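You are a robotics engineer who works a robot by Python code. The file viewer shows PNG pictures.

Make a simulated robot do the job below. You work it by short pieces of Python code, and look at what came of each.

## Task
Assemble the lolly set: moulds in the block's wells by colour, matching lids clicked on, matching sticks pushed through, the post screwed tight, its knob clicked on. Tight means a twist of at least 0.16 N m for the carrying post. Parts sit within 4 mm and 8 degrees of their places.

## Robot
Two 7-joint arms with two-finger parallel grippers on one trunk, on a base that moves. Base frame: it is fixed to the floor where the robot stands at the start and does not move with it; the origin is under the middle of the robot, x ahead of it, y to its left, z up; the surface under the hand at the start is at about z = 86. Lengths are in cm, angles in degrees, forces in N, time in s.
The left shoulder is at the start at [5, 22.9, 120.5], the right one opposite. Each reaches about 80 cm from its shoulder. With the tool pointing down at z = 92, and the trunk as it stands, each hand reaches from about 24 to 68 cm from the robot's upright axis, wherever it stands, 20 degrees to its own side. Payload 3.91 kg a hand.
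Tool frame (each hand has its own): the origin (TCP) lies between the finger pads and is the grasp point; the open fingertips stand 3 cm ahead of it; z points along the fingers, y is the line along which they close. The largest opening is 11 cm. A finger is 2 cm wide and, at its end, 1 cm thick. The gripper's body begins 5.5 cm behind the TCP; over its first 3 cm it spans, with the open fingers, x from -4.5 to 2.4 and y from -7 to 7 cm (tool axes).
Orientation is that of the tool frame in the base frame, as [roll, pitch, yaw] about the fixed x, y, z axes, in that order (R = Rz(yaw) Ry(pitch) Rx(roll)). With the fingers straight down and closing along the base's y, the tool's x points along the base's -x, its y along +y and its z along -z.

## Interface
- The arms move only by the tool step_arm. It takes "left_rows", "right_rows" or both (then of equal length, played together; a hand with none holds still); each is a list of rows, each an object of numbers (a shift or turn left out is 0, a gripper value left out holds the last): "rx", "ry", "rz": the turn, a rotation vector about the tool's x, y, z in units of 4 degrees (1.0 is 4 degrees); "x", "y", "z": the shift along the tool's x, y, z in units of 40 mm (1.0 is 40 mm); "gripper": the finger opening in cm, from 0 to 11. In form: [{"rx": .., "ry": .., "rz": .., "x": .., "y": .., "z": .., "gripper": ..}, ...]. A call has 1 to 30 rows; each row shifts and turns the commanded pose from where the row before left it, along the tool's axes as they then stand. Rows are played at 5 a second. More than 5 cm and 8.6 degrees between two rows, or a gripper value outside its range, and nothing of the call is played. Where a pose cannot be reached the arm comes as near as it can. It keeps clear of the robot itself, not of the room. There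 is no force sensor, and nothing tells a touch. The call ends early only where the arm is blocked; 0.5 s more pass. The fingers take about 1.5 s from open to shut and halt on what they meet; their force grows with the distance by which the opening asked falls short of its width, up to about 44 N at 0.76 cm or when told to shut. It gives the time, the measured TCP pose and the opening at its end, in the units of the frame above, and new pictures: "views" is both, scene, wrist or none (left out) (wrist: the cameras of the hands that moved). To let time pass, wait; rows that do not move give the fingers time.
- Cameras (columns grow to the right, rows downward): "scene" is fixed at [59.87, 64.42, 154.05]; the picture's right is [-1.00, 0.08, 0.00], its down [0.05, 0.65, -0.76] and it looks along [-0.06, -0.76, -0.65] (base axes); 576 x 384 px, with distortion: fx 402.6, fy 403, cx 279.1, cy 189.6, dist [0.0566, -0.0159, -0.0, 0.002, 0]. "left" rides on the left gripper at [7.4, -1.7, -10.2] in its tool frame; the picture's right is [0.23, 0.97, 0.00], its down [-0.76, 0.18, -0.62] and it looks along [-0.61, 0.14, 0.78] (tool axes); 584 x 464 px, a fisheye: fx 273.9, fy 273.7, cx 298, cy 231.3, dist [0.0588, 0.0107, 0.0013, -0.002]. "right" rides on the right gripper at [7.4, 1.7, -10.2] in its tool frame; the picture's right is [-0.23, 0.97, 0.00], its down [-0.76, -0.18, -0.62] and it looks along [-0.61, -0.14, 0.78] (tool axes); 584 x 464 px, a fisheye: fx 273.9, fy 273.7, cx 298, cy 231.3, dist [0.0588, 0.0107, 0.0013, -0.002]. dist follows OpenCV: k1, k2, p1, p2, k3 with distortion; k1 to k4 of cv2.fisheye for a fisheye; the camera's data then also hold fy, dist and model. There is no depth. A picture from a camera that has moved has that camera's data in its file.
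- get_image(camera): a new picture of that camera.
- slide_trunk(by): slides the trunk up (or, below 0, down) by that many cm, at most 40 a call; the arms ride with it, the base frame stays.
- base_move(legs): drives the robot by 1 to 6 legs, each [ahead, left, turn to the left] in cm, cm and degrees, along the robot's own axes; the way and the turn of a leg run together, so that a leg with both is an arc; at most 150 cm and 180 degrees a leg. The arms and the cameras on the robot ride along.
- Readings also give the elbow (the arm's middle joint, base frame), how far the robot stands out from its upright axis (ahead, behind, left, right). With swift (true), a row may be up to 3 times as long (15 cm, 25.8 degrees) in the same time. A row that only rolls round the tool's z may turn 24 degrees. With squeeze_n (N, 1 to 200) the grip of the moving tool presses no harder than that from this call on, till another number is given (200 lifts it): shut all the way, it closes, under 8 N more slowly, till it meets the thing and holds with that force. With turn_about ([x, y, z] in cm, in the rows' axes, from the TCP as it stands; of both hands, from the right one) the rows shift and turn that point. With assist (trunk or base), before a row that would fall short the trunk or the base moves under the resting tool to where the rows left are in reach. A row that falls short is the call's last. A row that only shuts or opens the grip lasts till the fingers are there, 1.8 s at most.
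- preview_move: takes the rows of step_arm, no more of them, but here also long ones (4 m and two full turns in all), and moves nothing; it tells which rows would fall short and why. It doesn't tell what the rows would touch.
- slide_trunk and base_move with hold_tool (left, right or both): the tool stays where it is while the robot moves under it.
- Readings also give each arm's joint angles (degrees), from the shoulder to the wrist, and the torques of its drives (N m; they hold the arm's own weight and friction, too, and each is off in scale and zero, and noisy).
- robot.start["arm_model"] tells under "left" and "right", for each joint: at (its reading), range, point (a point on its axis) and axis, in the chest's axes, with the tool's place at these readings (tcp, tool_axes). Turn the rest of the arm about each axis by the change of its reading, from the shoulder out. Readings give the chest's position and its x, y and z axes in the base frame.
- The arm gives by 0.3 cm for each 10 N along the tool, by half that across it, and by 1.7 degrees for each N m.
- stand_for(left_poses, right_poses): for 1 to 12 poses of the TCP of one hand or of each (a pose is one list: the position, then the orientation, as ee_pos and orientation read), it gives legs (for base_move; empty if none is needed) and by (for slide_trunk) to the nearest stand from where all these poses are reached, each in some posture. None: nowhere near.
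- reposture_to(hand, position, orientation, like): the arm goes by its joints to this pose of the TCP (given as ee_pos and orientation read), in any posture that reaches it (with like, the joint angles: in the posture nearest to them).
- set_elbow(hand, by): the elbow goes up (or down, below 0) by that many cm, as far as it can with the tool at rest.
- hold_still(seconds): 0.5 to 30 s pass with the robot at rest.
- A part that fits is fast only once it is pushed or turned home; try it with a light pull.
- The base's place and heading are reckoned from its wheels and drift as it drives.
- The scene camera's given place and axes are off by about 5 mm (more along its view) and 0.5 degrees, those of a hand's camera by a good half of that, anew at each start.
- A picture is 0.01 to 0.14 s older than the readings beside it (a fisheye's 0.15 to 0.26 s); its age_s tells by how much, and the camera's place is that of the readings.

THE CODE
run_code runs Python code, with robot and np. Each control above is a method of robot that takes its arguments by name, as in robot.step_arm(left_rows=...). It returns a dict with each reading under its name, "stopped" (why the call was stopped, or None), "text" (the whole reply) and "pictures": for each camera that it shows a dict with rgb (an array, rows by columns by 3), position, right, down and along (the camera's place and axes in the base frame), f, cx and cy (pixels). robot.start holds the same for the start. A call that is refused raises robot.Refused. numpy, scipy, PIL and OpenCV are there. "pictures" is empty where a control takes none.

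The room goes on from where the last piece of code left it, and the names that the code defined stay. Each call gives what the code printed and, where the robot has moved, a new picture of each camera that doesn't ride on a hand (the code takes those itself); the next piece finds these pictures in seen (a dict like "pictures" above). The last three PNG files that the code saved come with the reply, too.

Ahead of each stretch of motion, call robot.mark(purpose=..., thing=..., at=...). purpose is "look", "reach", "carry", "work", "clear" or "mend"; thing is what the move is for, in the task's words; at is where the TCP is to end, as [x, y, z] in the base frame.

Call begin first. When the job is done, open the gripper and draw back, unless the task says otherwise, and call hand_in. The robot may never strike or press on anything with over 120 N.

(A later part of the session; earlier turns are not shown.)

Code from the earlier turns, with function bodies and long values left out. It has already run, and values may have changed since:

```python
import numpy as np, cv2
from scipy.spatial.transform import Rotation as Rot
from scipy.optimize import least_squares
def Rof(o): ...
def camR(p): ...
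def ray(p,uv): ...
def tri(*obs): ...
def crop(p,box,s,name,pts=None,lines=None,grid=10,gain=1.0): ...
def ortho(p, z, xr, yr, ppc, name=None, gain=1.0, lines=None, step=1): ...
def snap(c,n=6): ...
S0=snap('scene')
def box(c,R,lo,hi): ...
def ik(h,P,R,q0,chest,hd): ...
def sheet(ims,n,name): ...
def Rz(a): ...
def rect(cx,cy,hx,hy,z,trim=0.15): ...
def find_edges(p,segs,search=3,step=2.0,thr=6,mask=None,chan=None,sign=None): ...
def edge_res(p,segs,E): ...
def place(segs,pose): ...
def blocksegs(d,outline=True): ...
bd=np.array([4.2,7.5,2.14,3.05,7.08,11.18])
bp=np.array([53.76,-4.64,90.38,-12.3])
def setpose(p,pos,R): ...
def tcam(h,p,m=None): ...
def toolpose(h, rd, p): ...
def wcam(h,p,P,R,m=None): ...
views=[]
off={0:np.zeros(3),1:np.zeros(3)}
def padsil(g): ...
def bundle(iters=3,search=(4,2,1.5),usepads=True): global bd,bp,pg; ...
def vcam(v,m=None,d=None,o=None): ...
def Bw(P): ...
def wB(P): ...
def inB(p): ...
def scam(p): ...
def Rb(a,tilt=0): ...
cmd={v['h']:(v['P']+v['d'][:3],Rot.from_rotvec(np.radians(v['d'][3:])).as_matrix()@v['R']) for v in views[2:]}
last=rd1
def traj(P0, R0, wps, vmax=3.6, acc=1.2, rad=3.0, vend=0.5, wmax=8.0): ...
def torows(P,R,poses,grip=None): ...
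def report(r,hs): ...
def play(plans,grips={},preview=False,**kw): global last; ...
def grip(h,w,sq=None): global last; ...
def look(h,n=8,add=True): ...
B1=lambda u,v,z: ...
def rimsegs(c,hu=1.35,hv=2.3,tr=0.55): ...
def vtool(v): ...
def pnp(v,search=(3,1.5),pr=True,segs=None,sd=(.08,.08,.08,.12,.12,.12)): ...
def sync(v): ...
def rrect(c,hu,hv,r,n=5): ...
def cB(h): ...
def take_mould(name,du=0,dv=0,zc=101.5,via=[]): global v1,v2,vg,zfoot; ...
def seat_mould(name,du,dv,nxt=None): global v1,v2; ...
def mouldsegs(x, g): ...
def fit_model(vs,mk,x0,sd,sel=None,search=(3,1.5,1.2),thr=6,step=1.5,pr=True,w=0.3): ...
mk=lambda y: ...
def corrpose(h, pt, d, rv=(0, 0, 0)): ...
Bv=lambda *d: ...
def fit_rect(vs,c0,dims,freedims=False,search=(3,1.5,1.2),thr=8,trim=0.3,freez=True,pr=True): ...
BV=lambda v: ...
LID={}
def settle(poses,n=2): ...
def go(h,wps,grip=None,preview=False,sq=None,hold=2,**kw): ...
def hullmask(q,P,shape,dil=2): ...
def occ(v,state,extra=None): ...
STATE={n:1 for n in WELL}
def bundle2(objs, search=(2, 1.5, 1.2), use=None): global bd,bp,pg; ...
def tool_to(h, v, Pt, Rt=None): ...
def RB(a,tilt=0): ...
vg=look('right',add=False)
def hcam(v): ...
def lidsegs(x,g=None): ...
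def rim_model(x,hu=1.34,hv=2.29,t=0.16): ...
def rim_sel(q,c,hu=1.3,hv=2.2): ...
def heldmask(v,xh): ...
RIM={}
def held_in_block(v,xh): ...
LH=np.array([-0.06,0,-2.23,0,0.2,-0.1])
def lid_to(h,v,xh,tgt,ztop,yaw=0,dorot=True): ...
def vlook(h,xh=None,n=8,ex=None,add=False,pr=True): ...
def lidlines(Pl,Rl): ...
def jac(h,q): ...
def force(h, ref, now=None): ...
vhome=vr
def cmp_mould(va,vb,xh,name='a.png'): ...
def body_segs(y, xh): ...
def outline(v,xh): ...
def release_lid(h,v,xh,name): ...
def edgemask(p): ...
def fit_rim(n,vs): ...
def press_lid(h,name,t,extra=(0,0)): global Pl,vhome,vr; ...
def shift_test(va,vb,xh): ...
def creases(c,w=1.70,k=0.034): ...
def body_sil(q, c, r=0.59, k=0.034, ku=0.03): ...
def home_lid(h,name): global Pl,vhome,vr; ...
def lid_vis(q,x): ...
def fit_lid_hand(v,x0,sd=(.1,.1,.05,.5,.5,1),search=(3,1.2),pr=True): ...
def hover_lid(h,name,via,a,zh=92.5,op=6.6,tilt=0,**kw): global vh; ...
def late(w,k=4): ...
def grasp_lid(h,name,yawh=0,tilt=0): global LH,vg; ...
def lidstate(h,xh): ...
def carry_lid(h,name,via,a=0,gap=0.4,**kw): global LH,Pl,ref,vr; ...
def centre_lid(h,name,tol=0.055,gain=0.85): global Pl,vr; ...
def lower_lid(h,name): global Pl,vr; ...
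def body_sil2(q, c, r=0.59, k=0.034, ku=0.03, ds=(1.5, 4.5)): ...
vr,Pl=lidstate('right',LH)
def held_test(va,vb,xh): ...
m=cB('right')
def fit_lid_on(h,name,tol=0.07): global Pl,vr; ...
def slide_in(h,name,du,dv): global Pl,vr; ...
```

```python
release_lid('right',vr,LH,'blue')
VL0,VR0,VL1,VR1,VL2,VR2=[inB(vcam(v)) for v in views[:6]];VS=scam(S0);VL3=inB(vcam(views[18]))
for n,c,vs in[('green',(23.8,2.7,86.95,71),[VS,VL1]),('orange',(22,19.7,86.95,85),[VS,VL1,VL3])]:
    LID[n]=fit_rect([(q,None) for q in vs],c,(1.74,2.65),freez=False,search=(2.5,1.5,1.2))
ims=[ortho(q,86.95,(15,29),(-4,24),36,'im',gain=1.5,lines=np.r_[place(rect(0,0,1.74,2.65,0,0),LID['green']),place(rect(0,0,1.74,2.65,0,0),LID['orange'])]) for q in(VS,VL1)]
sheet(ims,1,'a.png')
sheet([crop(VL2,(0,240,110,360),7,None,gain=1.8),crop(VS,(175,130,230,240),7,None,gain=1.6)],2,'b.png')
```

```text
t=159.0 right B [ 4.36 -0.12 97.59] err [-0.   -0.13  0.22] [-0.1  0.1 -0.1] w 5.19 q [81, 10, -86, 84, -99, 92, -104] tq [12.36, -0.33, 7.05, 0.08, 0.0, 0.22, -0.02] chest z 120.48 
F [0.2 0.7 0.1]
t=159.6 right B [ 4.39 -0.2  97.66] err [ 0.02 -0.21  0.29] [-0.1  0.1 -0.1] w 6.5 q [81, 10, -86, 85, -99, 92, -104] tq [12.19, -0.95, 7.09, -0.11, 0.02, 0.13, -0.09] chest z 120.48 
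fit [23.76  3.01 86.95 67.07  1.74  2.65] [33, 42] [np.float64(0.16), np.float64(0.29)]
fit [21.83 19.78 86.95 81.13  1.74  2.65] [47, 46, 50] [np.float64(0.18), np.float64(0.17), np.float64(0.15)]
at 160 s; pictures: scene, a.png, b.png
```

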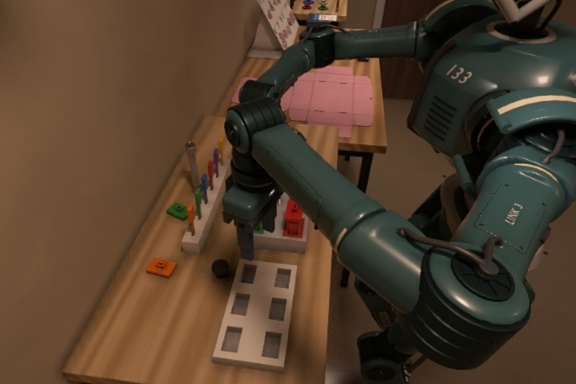

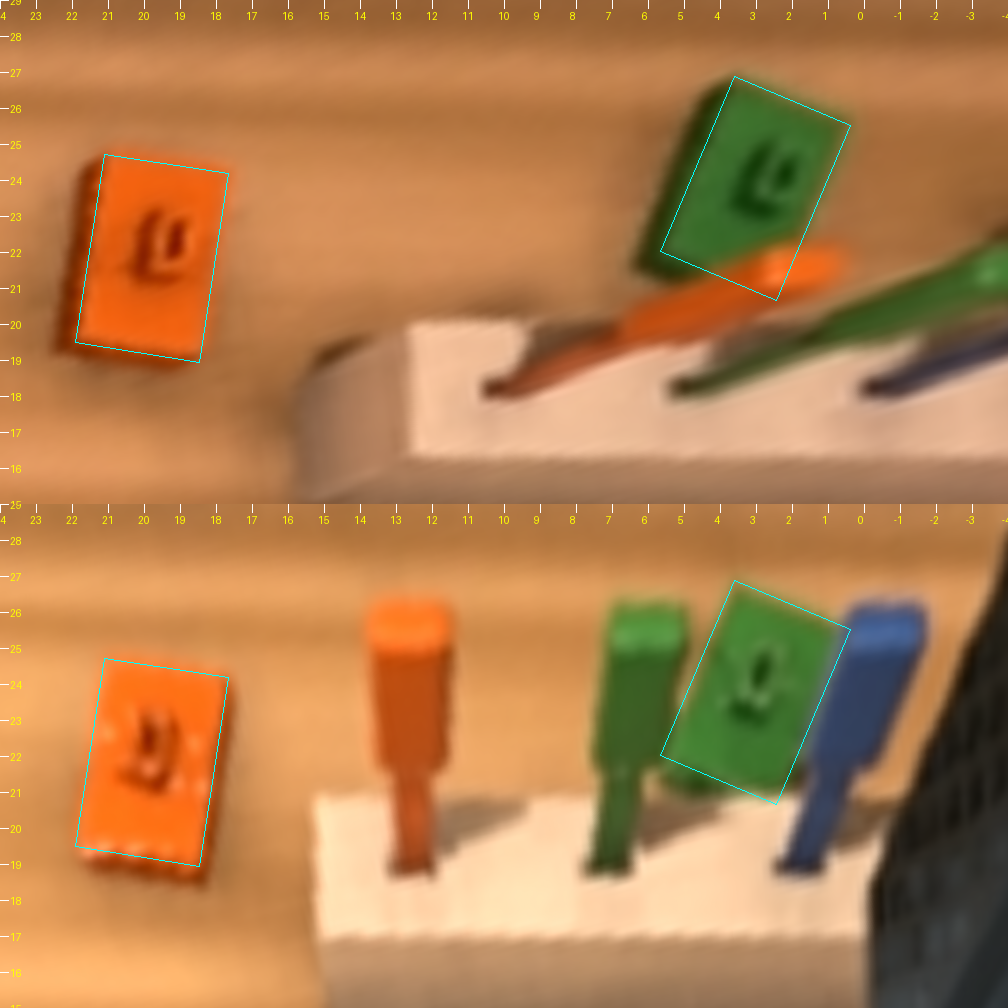

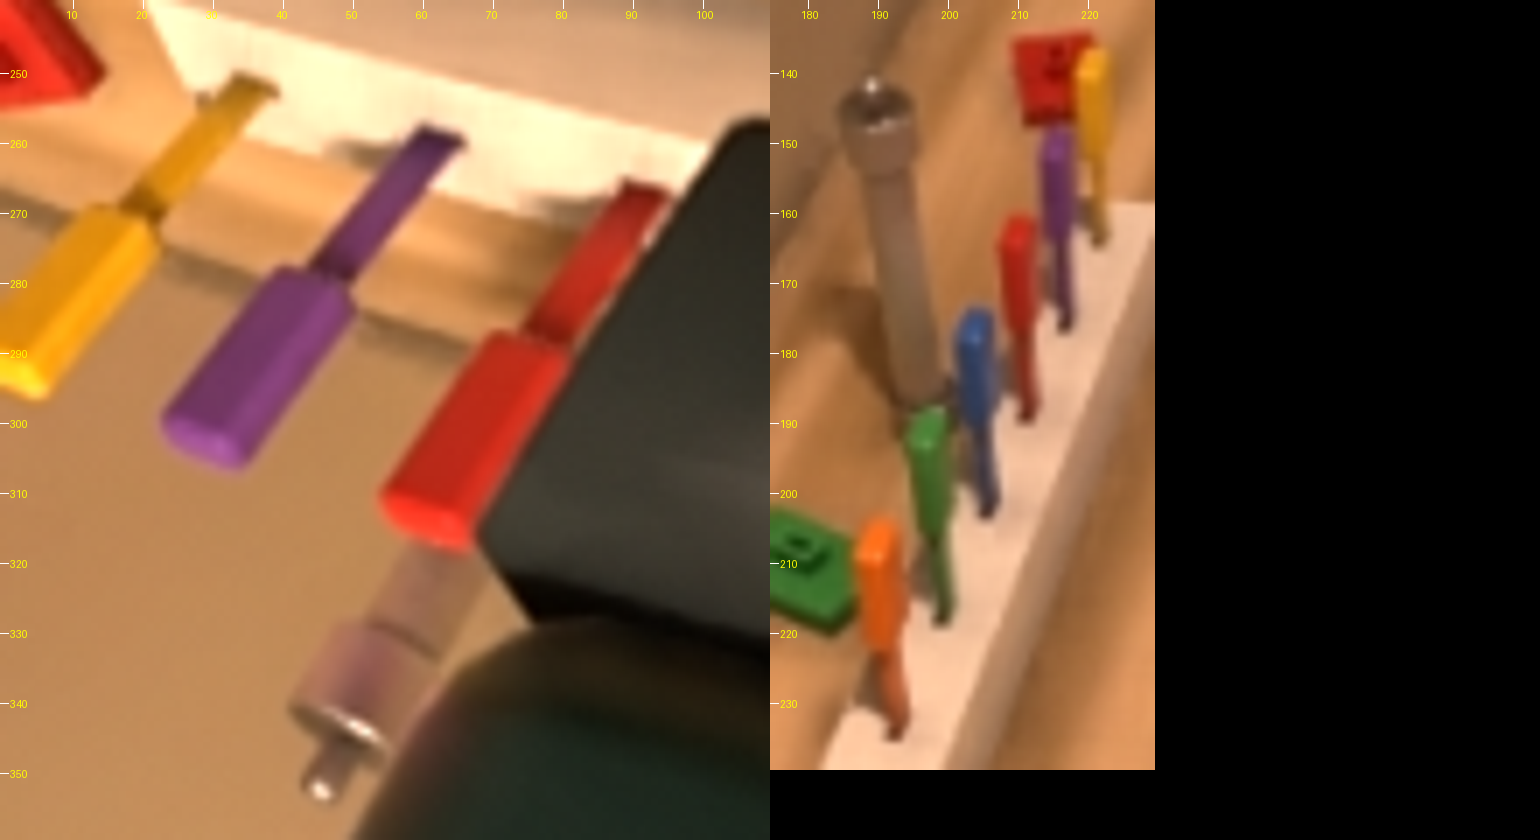

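```python
for n,a,b in[('post pin',(189,141.8),(45.5,352)),('post head top',(189.6,144.8),(48.5,343)),('purple top',(215.5,149.3),(29.5,302.5)),('red top',(209.8,161.8),(61,314)),('purple shoulder',(216,165),(45,280.5)),('purple slot',(216.5,176),(62.5,259))]:
    X,r_=tri((VS,a),(VL2,b));print(n,X.round(2),r_)
d=ray(VL1,(255,233.2))[0];o=VL1['position'];print('orange top',o+d*(17.2-o[0])/d[0])
base=np.array([13.03,0.96,120.5])
tests=[('green tilt',23.76,3.0,89.2,-23,6),('green tilt',23.76,3.0,89.2,-23,0),('green up',23.76,3,103,-23,6),('green place',4.2,7.5,97.6,90,6),('orange',21.8,19.8,89.2,81,0),('orange place',-4.2,0,97.6,0,0),
('stick y',17.2,-12.5,97.5,0,0),('stick y up',17.2,-12.5,108,0,0),('stick o',17.2,12.5,97.5,0,0),('well y',-4.2,-7.5,109,0,0),('well r',-4.2,7.5,109,0,0),('well r90',-4.2,7.5,109,90,0),('post',22.3,-6.9,101,0,0),('post270',22.3,-6.9,101,270,0),('post hi',0,0,114,270,0),('knob',10,18.5,89.5,0,0)]
for phi in(-15,-20,-25):
    print('phi',phi);q0=np.array([85,10,-95,50,-90,80,-140.])
    for n,u,v_,z,a,t in tests:
        q0[6]=np.clip(-140+a,-160,160)
        q_,e=ik('left',B1(u,v_,z),Rb(a,t),q0,base,bp[3]+phi);print('  ',n,q_.round(0).astype(int).tolist(),round(e,2))
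print((Rz(bp[3]).T@Rb(0,6))[:,2])
```

```text
post pin [ 22.06  -5.61 100.8 ] [array([ 0., -0.]), array([ 0.1, -0. ])]
post head top [22.28 -6.1  99.52] [array([-0.1,  0.2]), array([-0.4,  0.2])]
purple top [16.66 -7.55 97.66] [array([-0.3,  0.8]), array([-1.6,  0.5])]
red top [16.61 -2.5  97.74] [array([-0.2,  0.7]), array([-1.3,  0.5])]
purple shoulder [16.7  -7.23 93.76] [array([ 0.3, -1.1]), array([ 2.1, -0.6])]
purple slot [17.19 -7.72 89.56] [array([ 0. , -0.2]), array([ 0.4, -0.2])]
orange top [17.2        12.66771809 96.82263072]
phi -15
   green tilt [79, 18, -93, 36, -90, 83, -169] 0.31
   green tilt [80, 23, -96, 47, -90, 76, -164] 0.0
   green up [93, 21, -93, 43, -85, 96, -166] 0.0
   green place [87, 59, -94, 115, -92, 79, -18] 0.0
   orange [80, 48, -97, 64, -90, 74, -68] 0.0
   orange place [88, 42, -96, 125, -95, 85, -82] 0.0
   stick y [88, 9, -95, 52, -89, 85, -121] 0.0
   stick y up [97, 8, -91, 51, -84, 94, -122] 0.0
   stick o [89, 50, -96, 83, -90, 84, -132] 0.0
   well y [104, 27, -91, 113, -76, 90, -80] 0.0
   well r [103, 58, -88, 130, -76, 95, -92] 0.0
   well r90 [103, 58, -88, 130, -76, 95, -2] 0.0
   post [91, 11, -93, 43, -87, 88, -134] 0.0
   post270 [91, 11, -93, 43, -87, 88, 136] 0.0
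   post hi [133, 37, -118, 112, -58, 79, 169] 0.0
   knob [81, 64, -100, 100, -97, 73, -128] 0.0
phi -20
   green tilt [80, 28, -96, 46, -87, 82, -165] 0.0
   green tilt [80, 33, -97, 56, -90, 76, -159] 0.0
   green up [93, 32, -94, 53, -85, 96, -161] 0.0
   green place [87, 67, -94, 120, -93, 79, -17] 0.0
   orange [80, 57, -98, 70, -90, 73, -66] 0.0
   orange place [88, 49, -96, 129, -96, 85, -80] 0.0
   stick y [88, 18, -95, 61, -89, 84, -117] 0.0
   stick y up [98, 18, -92, 60, -84, 94, -117] 0.0
   stick o [89, 59, -96, 89, -90, 83, -130] 0.0
   well y [105, 34, -91, 117, -76, 91, -77] 0.0
   well r [103, 65, -87, 135, -75, 97, -90] 0.0
   well r90 [103, 65, -87, 135, -75, 97, 0] 0.0
   post [91, 22, -94, 54, -87, 88, -128] 0.0
   post270 [91, 22, -94, 54, -87, 88, 142] 0.0
   post hi [142, 40, -127, 117, -55, 76, 169] 0.0
   knob [80, 73, -101, 104, -98, 72, -127] 0.0
phi -25
   green tilt [80, 38, -97, 56, -87, 81, -160] 0.0
   green tilt [80, 43, -97, 64, -90, 75, -156] 0.0
   green up [94, 41, -94, 62, -85, 95, -158] 0.0
   green place [86, 75, -94, 124, -93, 78, -16] 0.0
   orange [80, 66, -98, 75, -90, 72, -65] 0.0
   orange place [87, 56, -96, 133, -97, 85, -78] 0.0
   stick y [89, 27, -95, 69, -89, 84, -113] 0.0
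   stick y up [98, 27, -92, 68, -84, 94, -113] 0.0
   stick o [88, 67, -95, 94, -91, 83, -129] 0.0
   well y [105, 40, -91, 122, -76, 91, -73] 0.0
   well r [102, 73, -85, 138, -75, 99, -88] 0.0
   well r90 [102, 73, -85, 138, -75, 99, 2] 0.0
   post [92, 32, -94, 63, -87, 88, -124] 0.0
   post270 [92, 32, -94, 62, -87, 88, 146] 0.0
   post hi [151, 43, -137, 121, -53, 74, 169] 0.0
   knob [80, 81, -101, 108, -98, 70, -127] 0.0
[-1.04528463e-01  1.22671413e-16 -9.94521895e-01]
at 160 s; pictures: none, as the robot has not moved
```

```python
m=cB('right')
robot.mark(purpose='clear',thing='blue lid',at=B1(0.6,-13,108).round(1).tolist())
go('right',[(B1(m[0],m[1],102),None),(B1(0.6,-13,108),Rb(40))],rad=2.5,hold=0)
before=last
robot.mark(purpose='reach',thing='green lid (turn the base for reach)',at=B1(8,8.4,108).round(1).tolist())
r=robot.base_move(legs=[[0,0,-22.0]]);last=r;print(r['text'])
```

```text
t=162.0 right B [  0.69 -13.17 108.13] err [ 0.09 -0.17  0.13] [0.2 0.1 0.1] w 6.5 q [92, 35, -80, 108, -85, 100, -144] tq [11.43, -0.12, 7.34, -1.4, 0.11, 0.24, -0.04] chest z 120.43 
time_s: 163.4
left_ee_pos: [63.74, 1.28, 107.81]
left_orientation: [179.7, 0.0, 125.1]
left_width: 5.69
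left_joint angles: [101.0, 61.6, -91.4, 110.5, -82.4, 96.0, -152.7]
left_joint torques: [10.77, -1.03, 5.98, -0.73, -0.05, 0.04, 0.01]
left_elbow: [57.76, 31.0, 123.56]
right_ee_pos: [41.9, -31.19, 108.13]
right_orientation: [179.7, 0.0, -175.0]
right_width: 6.5
right_joint angles: [92.0, 34.8, -79.8, 108.0, -84.7, 99.9, -144.1]
right_joint torques: [11.05, -0.15, 7.13, -1.01, -0.01, 0.15, -0.06]
right_elbow: [18.21, -48.56, 121.79]
trunk travel left (down, up): [-42.4, 7.9]
robot x, y, heading: [12.85, 0.82, -33.0]
stands out: [47.0, 29.5, 55.4, 45.2]
chest position: [13.08, 0.84, 120.43]
chest axes: [[0.838, -0.5456, -0.0001], [0.5456, 0.838, 0.0006], [-0.0003, -0.0006, 1.0]]
at 163 s; pictures: scene
```

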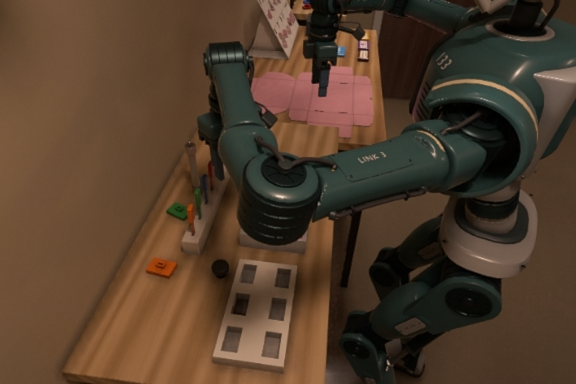

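```python
STN=2;off[2]=np.zeros(3)
for h in('left','right'): cmd[h]=(np.array(last[h+'_ee_pos']),Rof(last[h+'_orientation']))
nv=[look(h,10,add=False) for h in('left','right')]
for v in nv: v['mask']=occ(v,STATE);v['sd']=np.array([.06,.06,.06,.1,.1,.1])
segs=place(blocksegs(bd,False),bp);x=np.zeros(15)
for sr in(6,4,2,1.5):
    Es=[find_edges(vcam(v,None,x[3+6*i:9+6*i],x[:3]),segs,sr,mask=v['mask'],thr=8,step=2) for i,v in enumerate(nv)]
    f=lambda y:np.concatenate([edge_res(vcam(v,None,y[3+6*i:9+6*i],y[:3]),segs,Es[i])/0.4 for i,v in enumerate(nv)]+[y[:3]/1.0,y[3:9]/nv[0]['sd'],y[9:]/nv[1]['sd']])
    x=least_squares(f,x+1e-6,loss='cauchy',f_scale=sr/1.5).x;off[2]=x[:3]
    for v in nv: v['mask']=occ(v,STATE)
    print(x.round(2),[len(E) for E in Es],np.median(abs(f(x))).round(2))
for i,v in enumerate(nv): v['d']=x[3+6*i:9+6*i]
ls=place(blocksegs(bd,False),(0,0,bp[2],0))
crop(inB(vcam(nv[0])),(0,0,584,330),2,'a.png',gain=1.3,lines=ls,grid=50);crop(inB(vcam(nv[1])),(340,60,584,300),4,'b.png',gain=1.3,lines=ls,grid=20)
```

```text
[-0.14  0.14  1.    0.06  0.11  0.01  0.09 -0.09  0.22 -0.06 -0.11  0.03
  0.03 -0.03 -0.23] [213, 139] 0.49
[-0.05  0.13  1.2   0.01  0.11 -0.03  0.06 -0.03  0.04 -0.01 -0.11 -0.06
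  0.05  0.01 -0.1 ] [212, 133] 0.33
[-0.04  0.04  1.17  0.01  0.23 -0.   -0.01 -0.01  0.05 -0.01 -0.03 -0.06
  0.09  0.01 -0.06] [208, 113] 0.29
[-0.02 -0.03  1.21  0.    0.29  0.   -0.02 -0.01  0.02 -0.   -0.01 -0.17
  0.33 -0.   -0.02] [203, 113] 0.27
at 163 s; pictures: a.png, b.png
```

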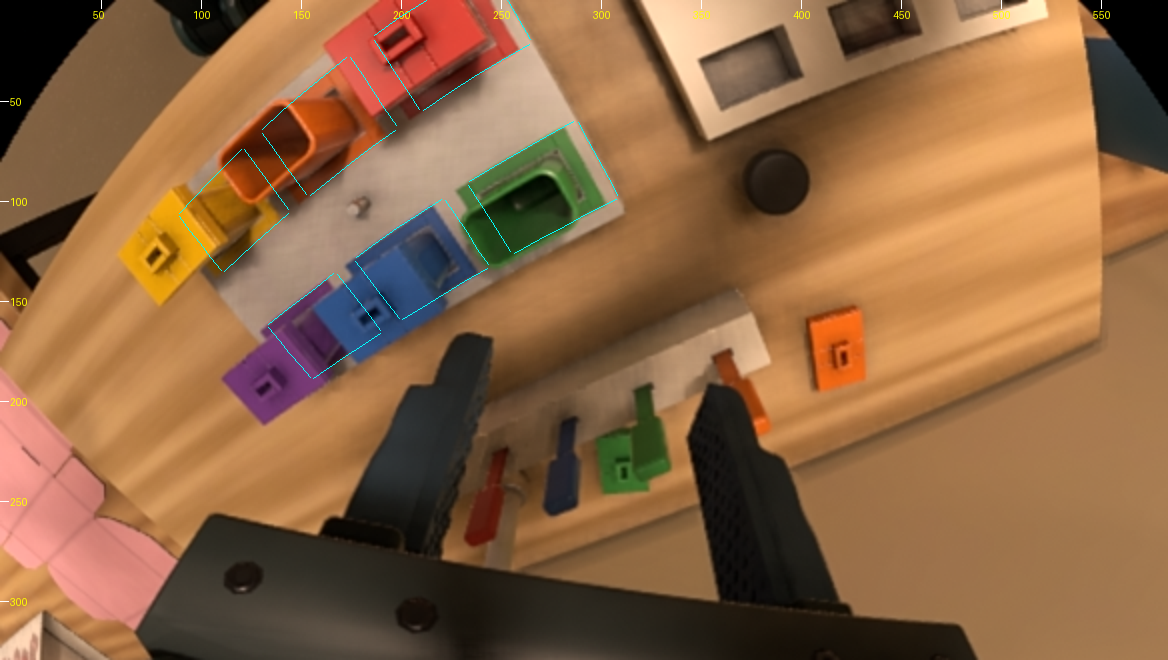

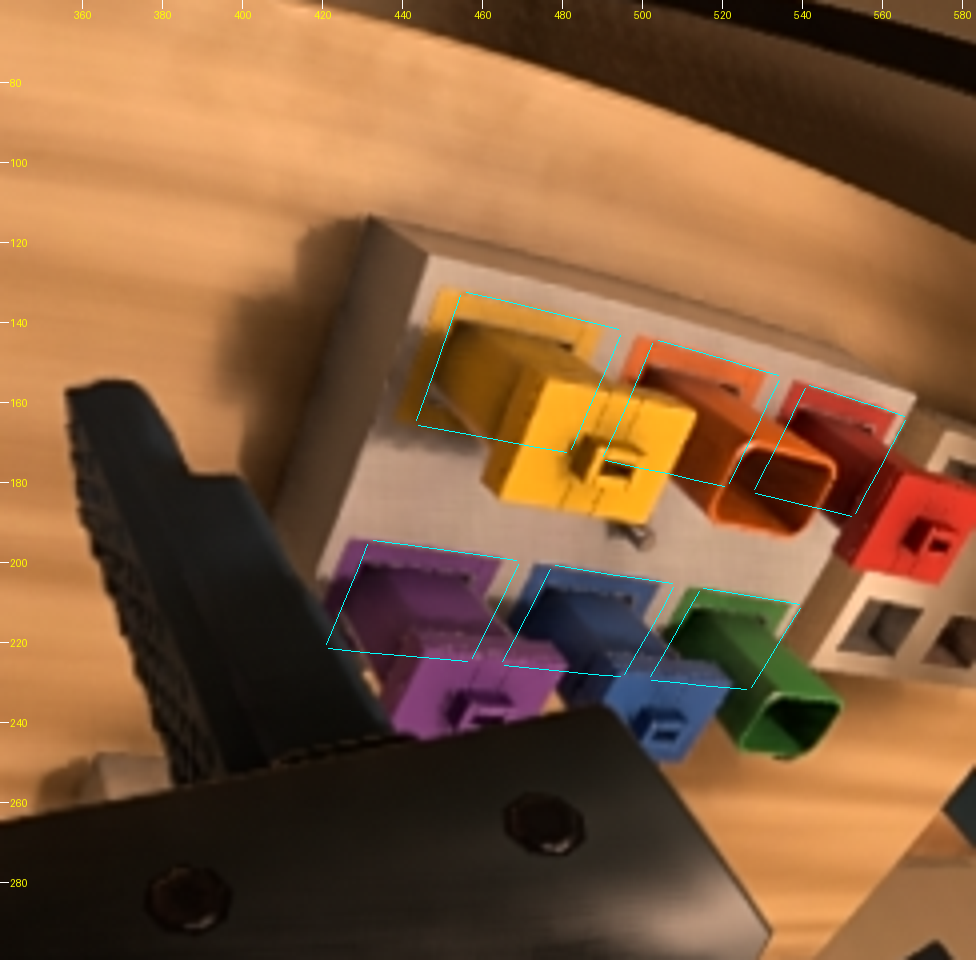

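```python
x=np.zeros(15);x[:3]=[0.15,0.87,1.2]
for sr in(3,2,1.5):
    off[2]=x[:3]
    for i,v in enumerate(nv): v['d']=x[3+6*i:9+6*i];v['mask']=occ(v,STATE)
    Es=[find_edges(vcam(v),segs,sr,mask=v['mask'],thr=8,step=2) for i,v in enumerate(nv)]
    f=lambda y:np.concatenate([edge_res(vcam(v,None,y[3+6*i:9+6*i],y[:3]),segs,Es[i])/0.4 for i,v in enumerate(nv)]+[y[:3]/2.0,y[3:9]/nv[0]['sd'],y[9:]/nv[1]['sd']])
    x=least_squares(f,x+1e-6,loss='cauchy',f_scale=sr/1.5).x;off[2]=x[:3]
    print(x.round(2),[len(E) for E in Es],np.median(abs(f(x))).round(2))
for i,v in enumerate(nv): v['d']=x[3+6*i:9+6*i]
crop(inB(vcam(nv[0])),(40,0,330,230),4,'a.png',gain=1.3,lines=ls,grid=50)
```

```text
[ 0.11  0.87  1.19  0.01  0.06 -0.04 -0.   -0.    0.06 -0.01 -0.06 -0.04
  0.02  0.02 -0.12] [253, 155] 0.24
[ 0.11  0.87  1.2   0.01  0.06 -0.04  0.01 -0.01  0.05 -0.01 -0.05 -0.04
  0.02  0.02 -0.13] [253, 152] 0.23
[ 0.11  0.86  1.21  0.01  0.06 -0.04  0.01 -0.01  0.04 -0.01 -0.05 -0.04
  0.02  0.02 -0.14] [253, 152] 0.22
at 163 s; pictures: a.png
```

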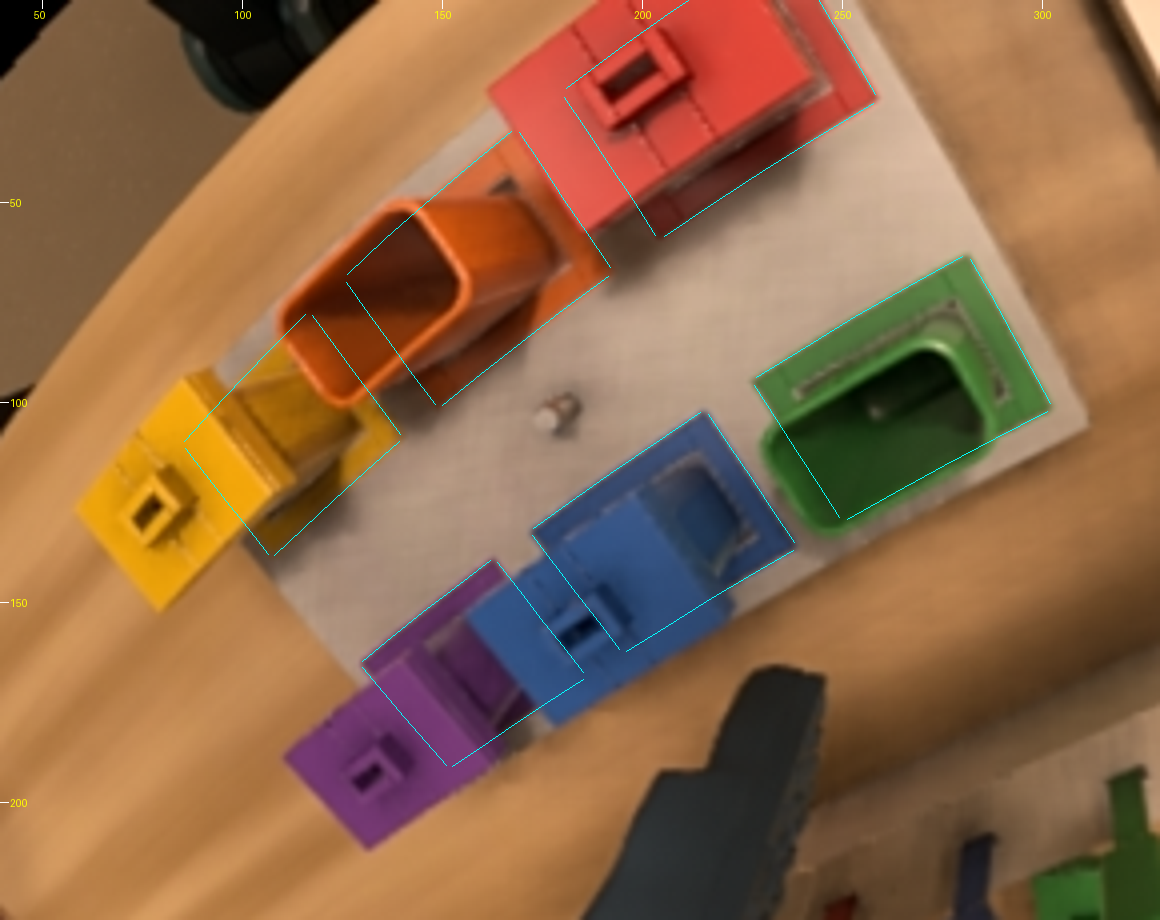

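```python
oldviews=views;OLD=[BV(v) for v in views];VS=scam(S0)
def scam(p): return setpose(p,VS['position'],camR(VS))
c_=np.array([54,-5,0]);o_=off[2].copy();Rr=Rz(o_[2])
bp=np.r_[Rr.T@(bp[:3]-c_-[o_[0],o_[1],0])+c_,bp[3]-o_[2]];off[2]=np.zeros(3);views=nv;print(bp.round(2))
for v,e in zip(nv,[(-0.11,0.08,-0.11),(0.05,-0.12,0.08)]):
    P,R=vtool(v);cmd[v['h']]=(B1(*(P-Rz(-22)@np.array(e))),Rz(bp[3])@R);v['cmd']=cmd[v['h']];print(v['h'],P.round(2),Rot.from_matrix(R).as_euler('xyz',degrees=True).round(2))
# the true command is upright: drop the small measured lean
for h in cmd:
    yaw=Rot.from_matrix(cmd[h][1]).as_euler('xyz',degrees=True)[2];cmd[h]=(cmd[h][0],Rof([180,0,yaw]))
VL4,VR4=[inB(vcam(v)) for v in nv]
for n,vs in[('green',[VS,VL1,VL4]),('orange',[VS,VL1,VL3,VL4])]:
    LID[n]=fit_rect([(q,None) for q in vs],LID[n][:4],(1.74,2.65),freez=False,search=(1.5,1.2))
crop(VL4,(215,165,445,290),5,'a.png',gain=1.7,lines=np.r_[place(rect(0,0,1.74,2.65,0,0),LID['green']),place(rect(0,0,1.74,2.65,0,0),LID['orange'])])
L=LID['green'];ag=L[3]-90
go('left',[(B1(19,4,105),Rb(ag)),(B1(L[0],L[1],102),None),(B1(L[0],L[1],89.1),None)],preview=True)
```

```text
[ 54.06  -5.68  90.01 -13.93]
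left [  7.71   9.19 107.84] [ 1.7968e+02 -1.0000e-02  1.3904e+02]
right [ -5.62 -27.73 108.09] [ 1.7967e+02  9.0000e-02 -1.6125e+02]
fit [23.71  3.03 86.95 67.81  1.74  2.65] [32, 43, 42] [np.float64(0.24), np.float64(0.26), np.float64(0.18)]
fit [21.85 19.77 86.95 81.34  1.74  2.65] [47, 46, 50, 71] [np.float64(0.17), np.float64(0.17), np.float64(0.23), np.float64(0.08)]
14 every row is in reach
at 163 s; pictures: scene, a.png
```

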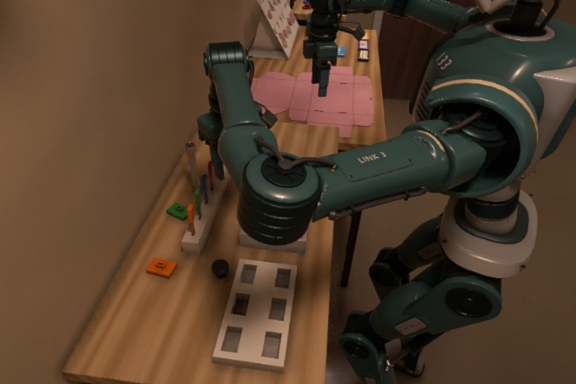

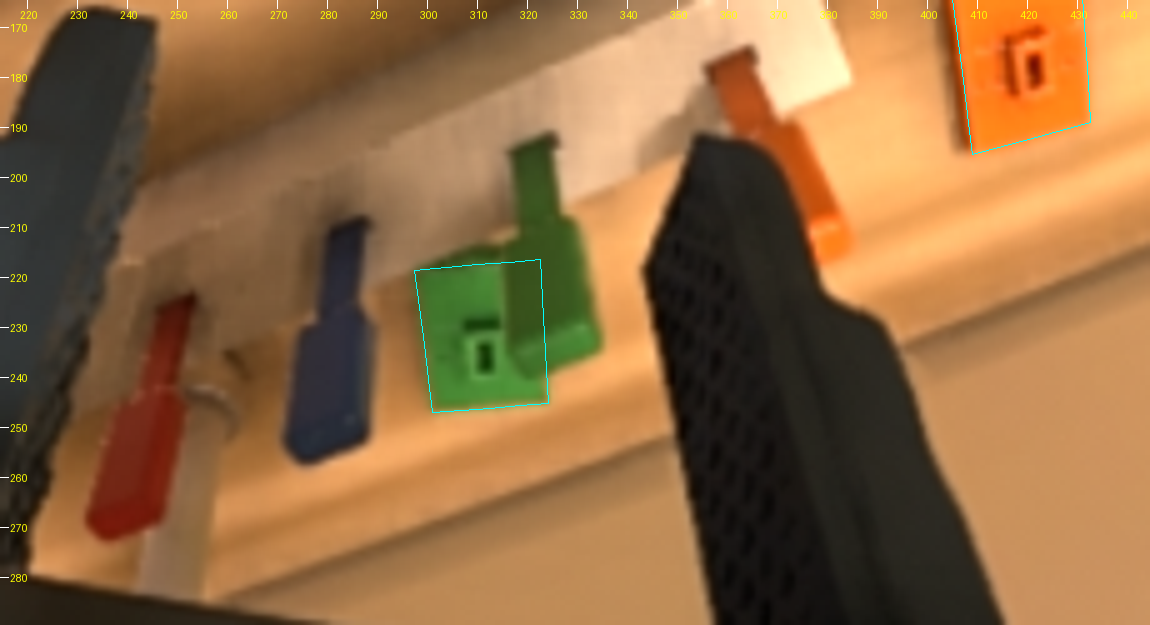

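```python
for n,a,b in[('blue top',(279.5,252.5),(203.7,175)),('green top',(326.5,234.5),(197,189.5))]:
    print(n,*tri((VL4,a),(VS,b)))
print('green top',*tri((VL4,(326.5,234.5)),(VL1,(223.7,227.5))))
hover_lid('left','green',[(B1(18,4.5,105.5),Rb(ag)),(B1(L[0],L[1],103),None)],ag,op=4.9,zh=93,rad=2.5,vmax=2.8)
S2=scam(snap('scene'));vr=look('right',add=False)
P,R=vtool(vh);lens=P+R@[7.4,-1.7,-10.2];print('lens',lens.round(1))
sheet([crop(S2,(150,90,260,250),5,None,gain=2,pts=[lens]),crop(inB(vcam(vr)),(400,200,584,360),4,None,gain=2,pts=[lens])],2,'b.png')
```

```text
blue top [16.43048905  2.61871152 98.01705737] [array([0. , 1.1]), array([0.3, 0.4])]
green top [16.40365506  7.65978026 98.13428708] [array([0.1, 1. ]), array([0.3, 0.3])]
green top [15.91429486  7.8257047  98.59291592] [array([-0. , -0.1]), array([-0. ,  0.1])]
t=166.5 left B [23.6   2.98 92.86] err [-0.11 -0.04 -0.14] [ 0.6 -0.2 -0.2] w 4.85 q [85, 34, -97, 59, -89, 79, -157] tq [15.88, 0.19, 5.17, -0.49, -0.01, -0.07, 0.01] chest z 120.24 
fit [23.81  2.96 86.14 69.91] [110] [np.float64(0.18)]
tool [23.67  3.   92.94]
lens [ 16.1   4.2 103.1]
at 167 s; pictures: scene, a.png, b.png
```

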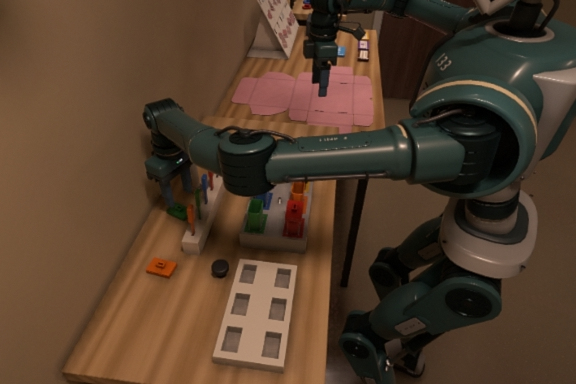

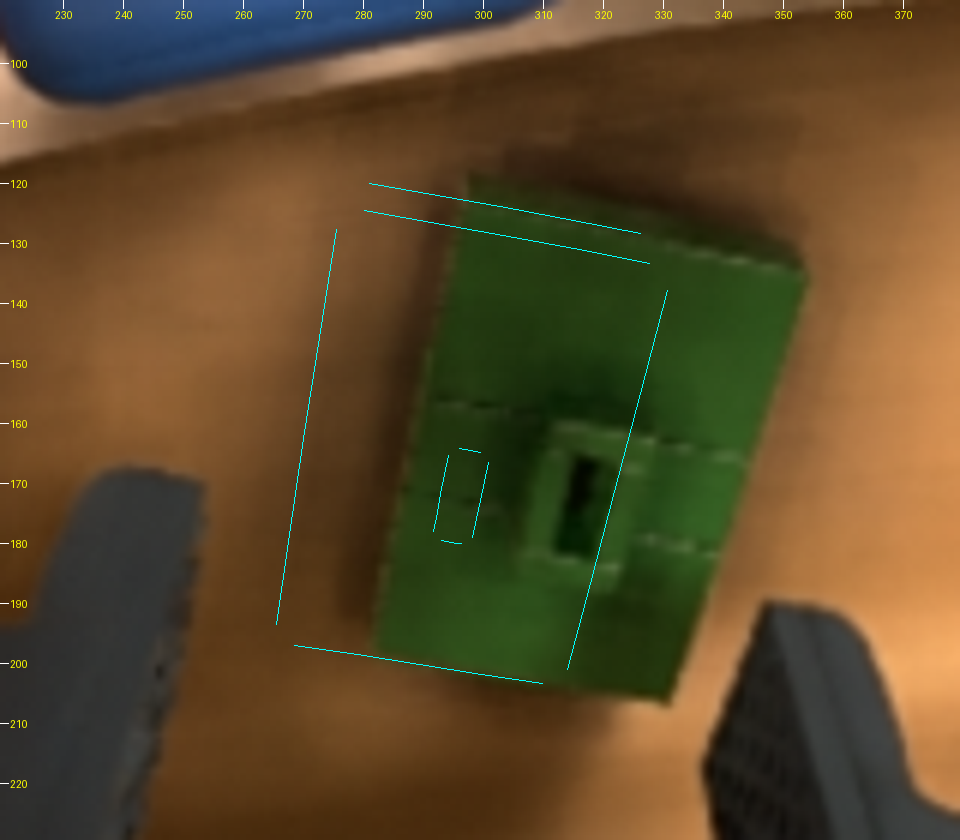

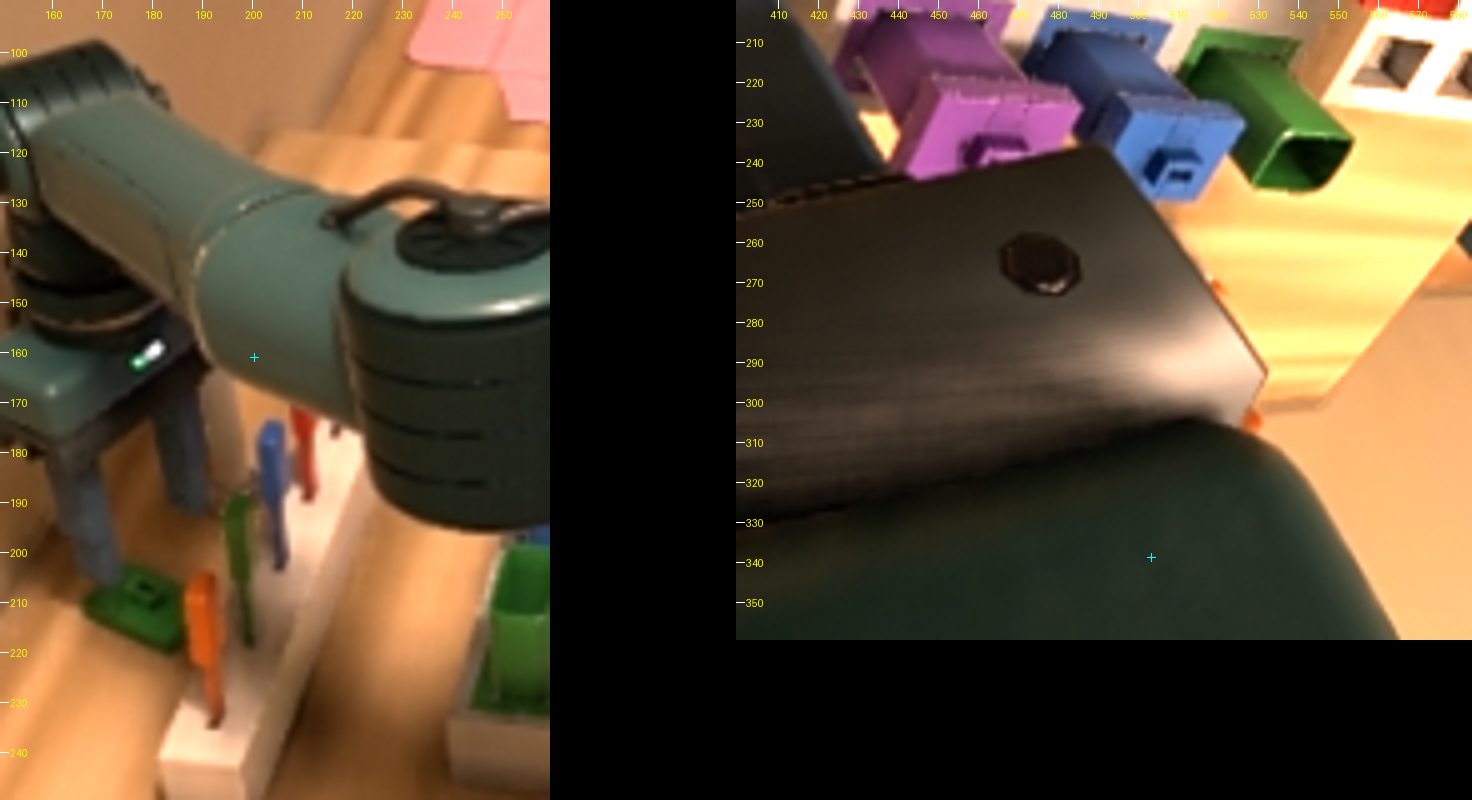

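```python
print(last['text'])
vr=vlook('right')
P,R=vtool(vh);fl=box(P,R,(-1,2.43,0),(1,3.4,3))+box(P,R,(-1,-3.4,0),(1,-2.43,3))
crop(S2,(150,140,230,230),10,'a.png',gain=2,lines=fl+list(place(rect(0,0,1.74,2.65,0,0),(23.71,3.03,86.95,67.8))))
ST_=[[(17.2,v_-.5,89.6),(17.2,v_+.5,89.6)] for v_ in(12.5,7.5,2.5,-2.5,-7.5,-12.5)]
crop(inB(vcam(vh)),(0,0,584,330),2,'b.png',gain=1.6,grid=50,lines=ST_+list(place(rect(0,0,1.74,2.65,0,0),LID['orange']))+list(place(rect(0,0,1.74,2.65,0,0),(23.71,3.03,86.95,67.8))))
```

```text
time_s: 166.5
left_ee_pos: [77.68, -8.46, 92.86]
left_orientation: [179.4, 0.0, 143.7]
left_width: 4.85
left_joint angles: [84.6, 33.5, -97.0, 59.2, -89.2, 79.3, -157.3]
left_joint torques: [15.88, 0.19, 5.17, -0.49, -0.01, -0.07, 0.01]
left_elbow: [60.56, 15.54, 117.35]
right_ee_pos: [41.91, -31.16, 108.14]
right_orientation: [179.8, 0.0, -175.0]
right_width: 6.5
right_joint angles: [92.2, 34.7, -79.8, 107.9, -84.6, 100.1, -144.1]
right_joint torques: [10.76, -0.16, 7.41, -1.19, 0.06, 0.13, -0.1]
right_elbow: [18.21, -48.56, 121.79]
left joints allow a turn about the tool's z of: [10.0, -330.0]
trunk travel left (down, up): [-42.4, 7.9]
robot x, y, heading: [12.85, 0.82, -33.0]
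stands out: [63.8, 29.5, 44.6, 45.1]
chest position: [13.15, 0.97, 120.24]
chest axes: [[0.8376, -0.5462, 0.0], [0.5462, 0.8376, 0.0], [0.0, 0.0, 1.0]]
pnp n 79 mad 0.15 d [-0.36  0.06 -0.05  0.13  0.04 -1.06] tool [ -6.04 -27.73 108.13] vs cmd [-0.42 -0.13  0.12] [ 0.32  0.1  -0.99]
at 167 s; pictures: a.png, b.png
```

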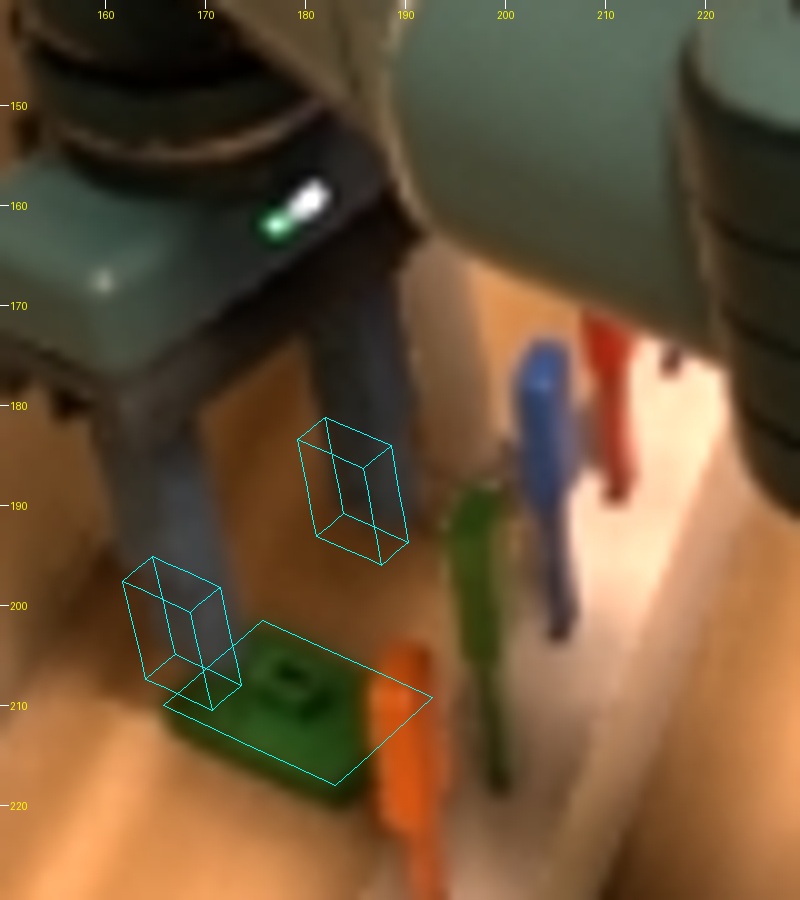

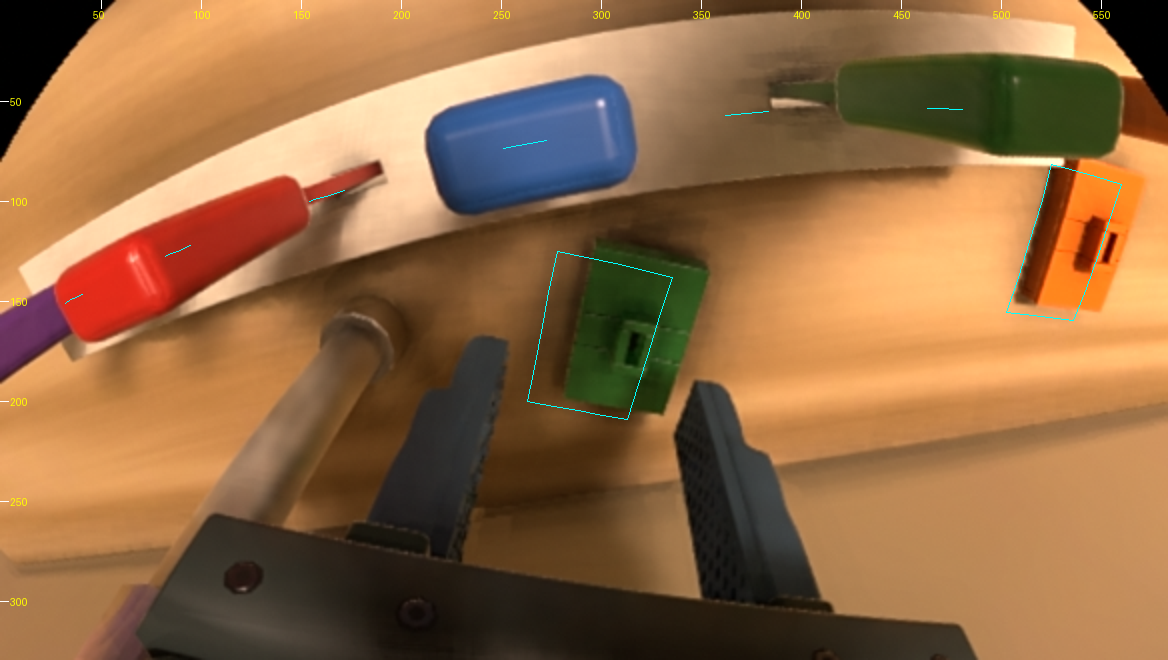

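```python
bp=np.array([54.18,-4.81,90.01,-12.71]);views=[]
vr=look('right',10,add=False);vr['sd']=nv[0]['sd'];vh['sd']=nv[0]['sd'];vh['d']=np.zeros(6);vr['d']=np.zeros(6)
x=np.r_[bp[[0,1,3]],np.zeros(12)];LG0=np.array([23.71,3.03,86.95,67.81]);LO0=LID['orange'][:4]
def mkall(y):
    b=np.array([y[0],y[1],bp[2],y[2]]);T=lambda S:place(S,(b[0],b[1],0,b[3]))
    return place(blocksegs(bd,False),b),T(np.r_[lidsegs(np.r_[LG0[:3],0,0,LG0[3]])[[0,1,2,3,12,13,14,15]],lidsegs(np.r_[LO0[:3],0,0,LO0[3]])[[12,13,14,15]]])
for sr in(4,2.5,1.5):
    bp=np.array([x[0],x[1],90.01,x[2]]);vr['d']=x[3:9];vh['d']=x[9:];vr['mask']=occ(vr,STATE);A_,B_=mkall(x)
    E1=find_edges(vcam(vr),A_,sr,mask=vr['mask'],thr=8,step=2);E2=find_edges(vcam(vh),B_,sr,thr=3,step=2)
    f=lambda y:np.r_[edge_res(vcam(vr,None,y[3:9]),mkall(y)[0],E1)/.4,edge_res(vcam(vh,None,y[9:]),mkall(y)[1],E2)/.8,y[3:9]/vr['sd'],y[9:]/(vr['sd']*1.3)]
    x=least_squares(f,x+1e-6,loss='cauchy',f_scale=sr/1.5).x;print(x.round(2),len(E1),len(E2),np.median(abs(f(x))).round(2))
bp=np.array([x[0],x[1],90.01,x[2]]);vr['d']=x[3:9];vh['d']=np.zeros(6)
q=inB(vcam(vh));f6=lambda y:np.r_[y[:3],0,0,y[3]];sel=lid_vis(q,f6(LG0))
LID['green']=fit_model([(q,None)],lambda y:lidsegs(f6(y)),LG0,[.5,.5,.05,3],sel=[sel],thr=3,search=(3,2,1.2),step=1);print(vtool(vh)[0])
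crop(q,(0,0,584,250),2,'b.png',gain=1.6,grid=50,lines=ST_+list(lidsegs(f6(LID['green']))[sel]))
# stick tops seen from straight above
for n,px in[('blue',(265.5,72)),('red',(52,143)),('green',(530,52))]:
    d=ray(q,px)[0];o=q['position'];print(n,[(o+d*(z-o[2])/d[2]).round(2) for z in(97.2,97.7,98.2)])
print(tri((q,(265.5,72)),(VL4,(279.5,252.5))),tri((q,(530,52)),(VL4,(326.5,234.5))))
```

```text
[ 5.415e+01 -4.910e+00 -1.291e+01  3.000e-02  2.000e-02 -4.000e-02
  5.000e-02  2.000e-02 -1.000e-01 -5.000e-02 -3.000e-02 -1.700e-01
  1.700e-01  4.000e-02  1.800e-01] 146 155 0.34
[ 5.417e+01 -4.940e+00 -1.289e+01  5.000e-02 -1.000e-02 -4.000e-02
  3.000e-02  1.000e-02 -9.000e-02 -1.100e-01  1.000e-02 -1.100e-01
 -6.000e-02 -2.000e-02  3.000e-02] 150 155 0.25
[ 5.413e+01 -4.940e+00 -1.287e+01  2.000e-02 -1.000e-02 -4.000e-02
  3.000e-02  1.000e-02 -7.000e-02 -1.500e-01  2.000e-02 -9.000e-02
 -1.000e-01 -1.000e-02  1.000e-02] 150 155 0.25
fit [23.89  3.06 86.98 68.03] [300] [np.float64(0.15)]
[23.81066504  1.8320683  92.94183167]
blue [array([16.77,  2.52, 97.2 ]), array([16.73,  2.58, 97.7 ]), array([16.69,  2.64, 98.2 ])]
red [array([16.68, -3.13, 97.2 ]), array([16.65, -2.55, 97.7 ]), array([16.62, -1.97, 98.2 ])]
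green [array([16.73,  8.16, 97.2 ]), array([16.69,  7.7 , 97.7 ]), array([16.66,  7.25, 98.2 ])]
(array([16.707157  ,  2.50432353, 97.53663826]), [array([-3.7, -1.1]), array([ 0.7, -0. ])]) (array([16.65205889,  7.61609862, 97.74418563]), [array([-1.5, -2.1]), array([0.4, 0.3])])
at 167 s; pictures: b.png
```

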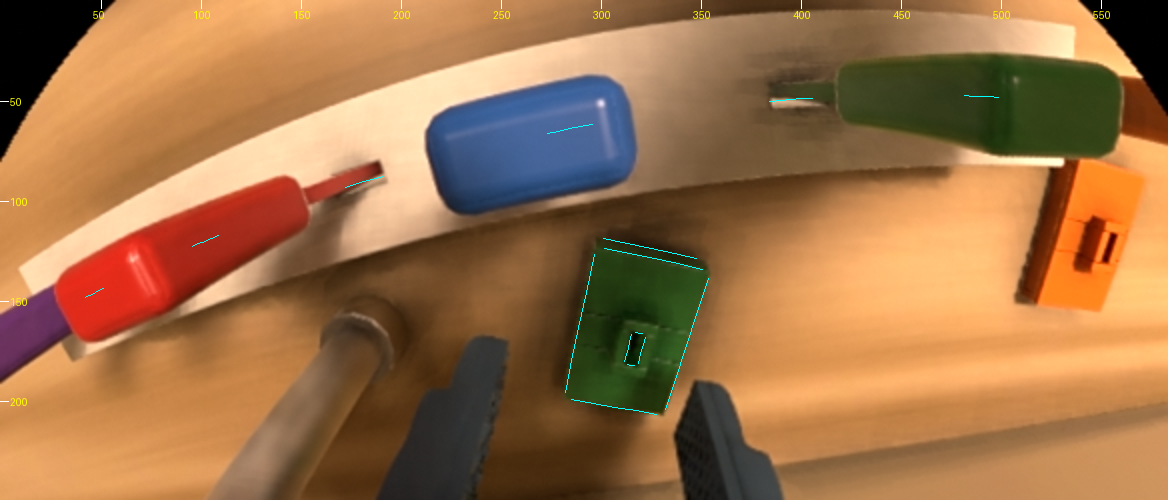

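```python
F_=np.diag([-1.,1,-1])
def grasp_lid(h,name,yawh=0,tilt=0):
    global LH,vg
    L=LID[name];a=L[3]-yawh;Rt=RB(a,tilt);Rh=Rt@F_
    Pt=np.array(L[:3])+Rh@[0,0,2.22+np.sin(np.radians(abs(tilt)))*0.7];Pd=tool_to(h,vh,Pt)[0]
    robot.mark(purpose='reach',thing=name+' lid',at=B1(*Pt).round(1).tolist())
    Pd[:2]=0.8*Pd[:2]+0.2*B1(*Pt)[:2]
    go(h,[(Pd+[0,0,2.2],Rb(a,tilt)),(Pd,None)],vmax=1.3,acc=0.7,vend=0.3,hold=0,rad=0.8)
    grip(h,0,sq=35);vg=look(h,add=False)
    rv=np.degrees(Rot.from_matrix(Rh.T@Rz(L[3])).as_rotvec())
    LH=fit_lid_hand(vg,np.r_[0,0,-2.22,rv],(.3,.1,.1,.3,.3,1),(5,2.5,1.2))
    crop(hcam(vg),(220,100,380,260),5,'a.png',gain=1.8,lines=lidsegs(LH)[lid_vis(hcam(vg),LH)])
grasp_lid('left','green',90,3)
```

```text
t=167.9 left B [23.88  3.04 89.11] err [-0.15  0.   -0.18] [ 0.2 -0.2  0. ] w 4.85 q [81, 31, -97, 52, -88, 79, -161] tq [16.25, 0.48, 4.48, -0.2, 0.02, 0.04, 0.04] chest z 120.24 
t=169.0 left B [23.87  3.03 89.11] err [-0.16 -0.   -0.18] [ 0.2 -0.2  0. ] w 3.45 q [81, 31, -97, 52, -88, 79, -161] tq [16.31, 0.23, 4.61, -0.35, 0.06, 0.11, -0.02] chest z 120.24 
fit [-6.000e-02  2.000e-02 -2.240e+00 -2.560e+00 -1.530e+00  8.984e+01] [318] [np.float64(0.2)]
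at 169 s; pictures: scene, a.png
```

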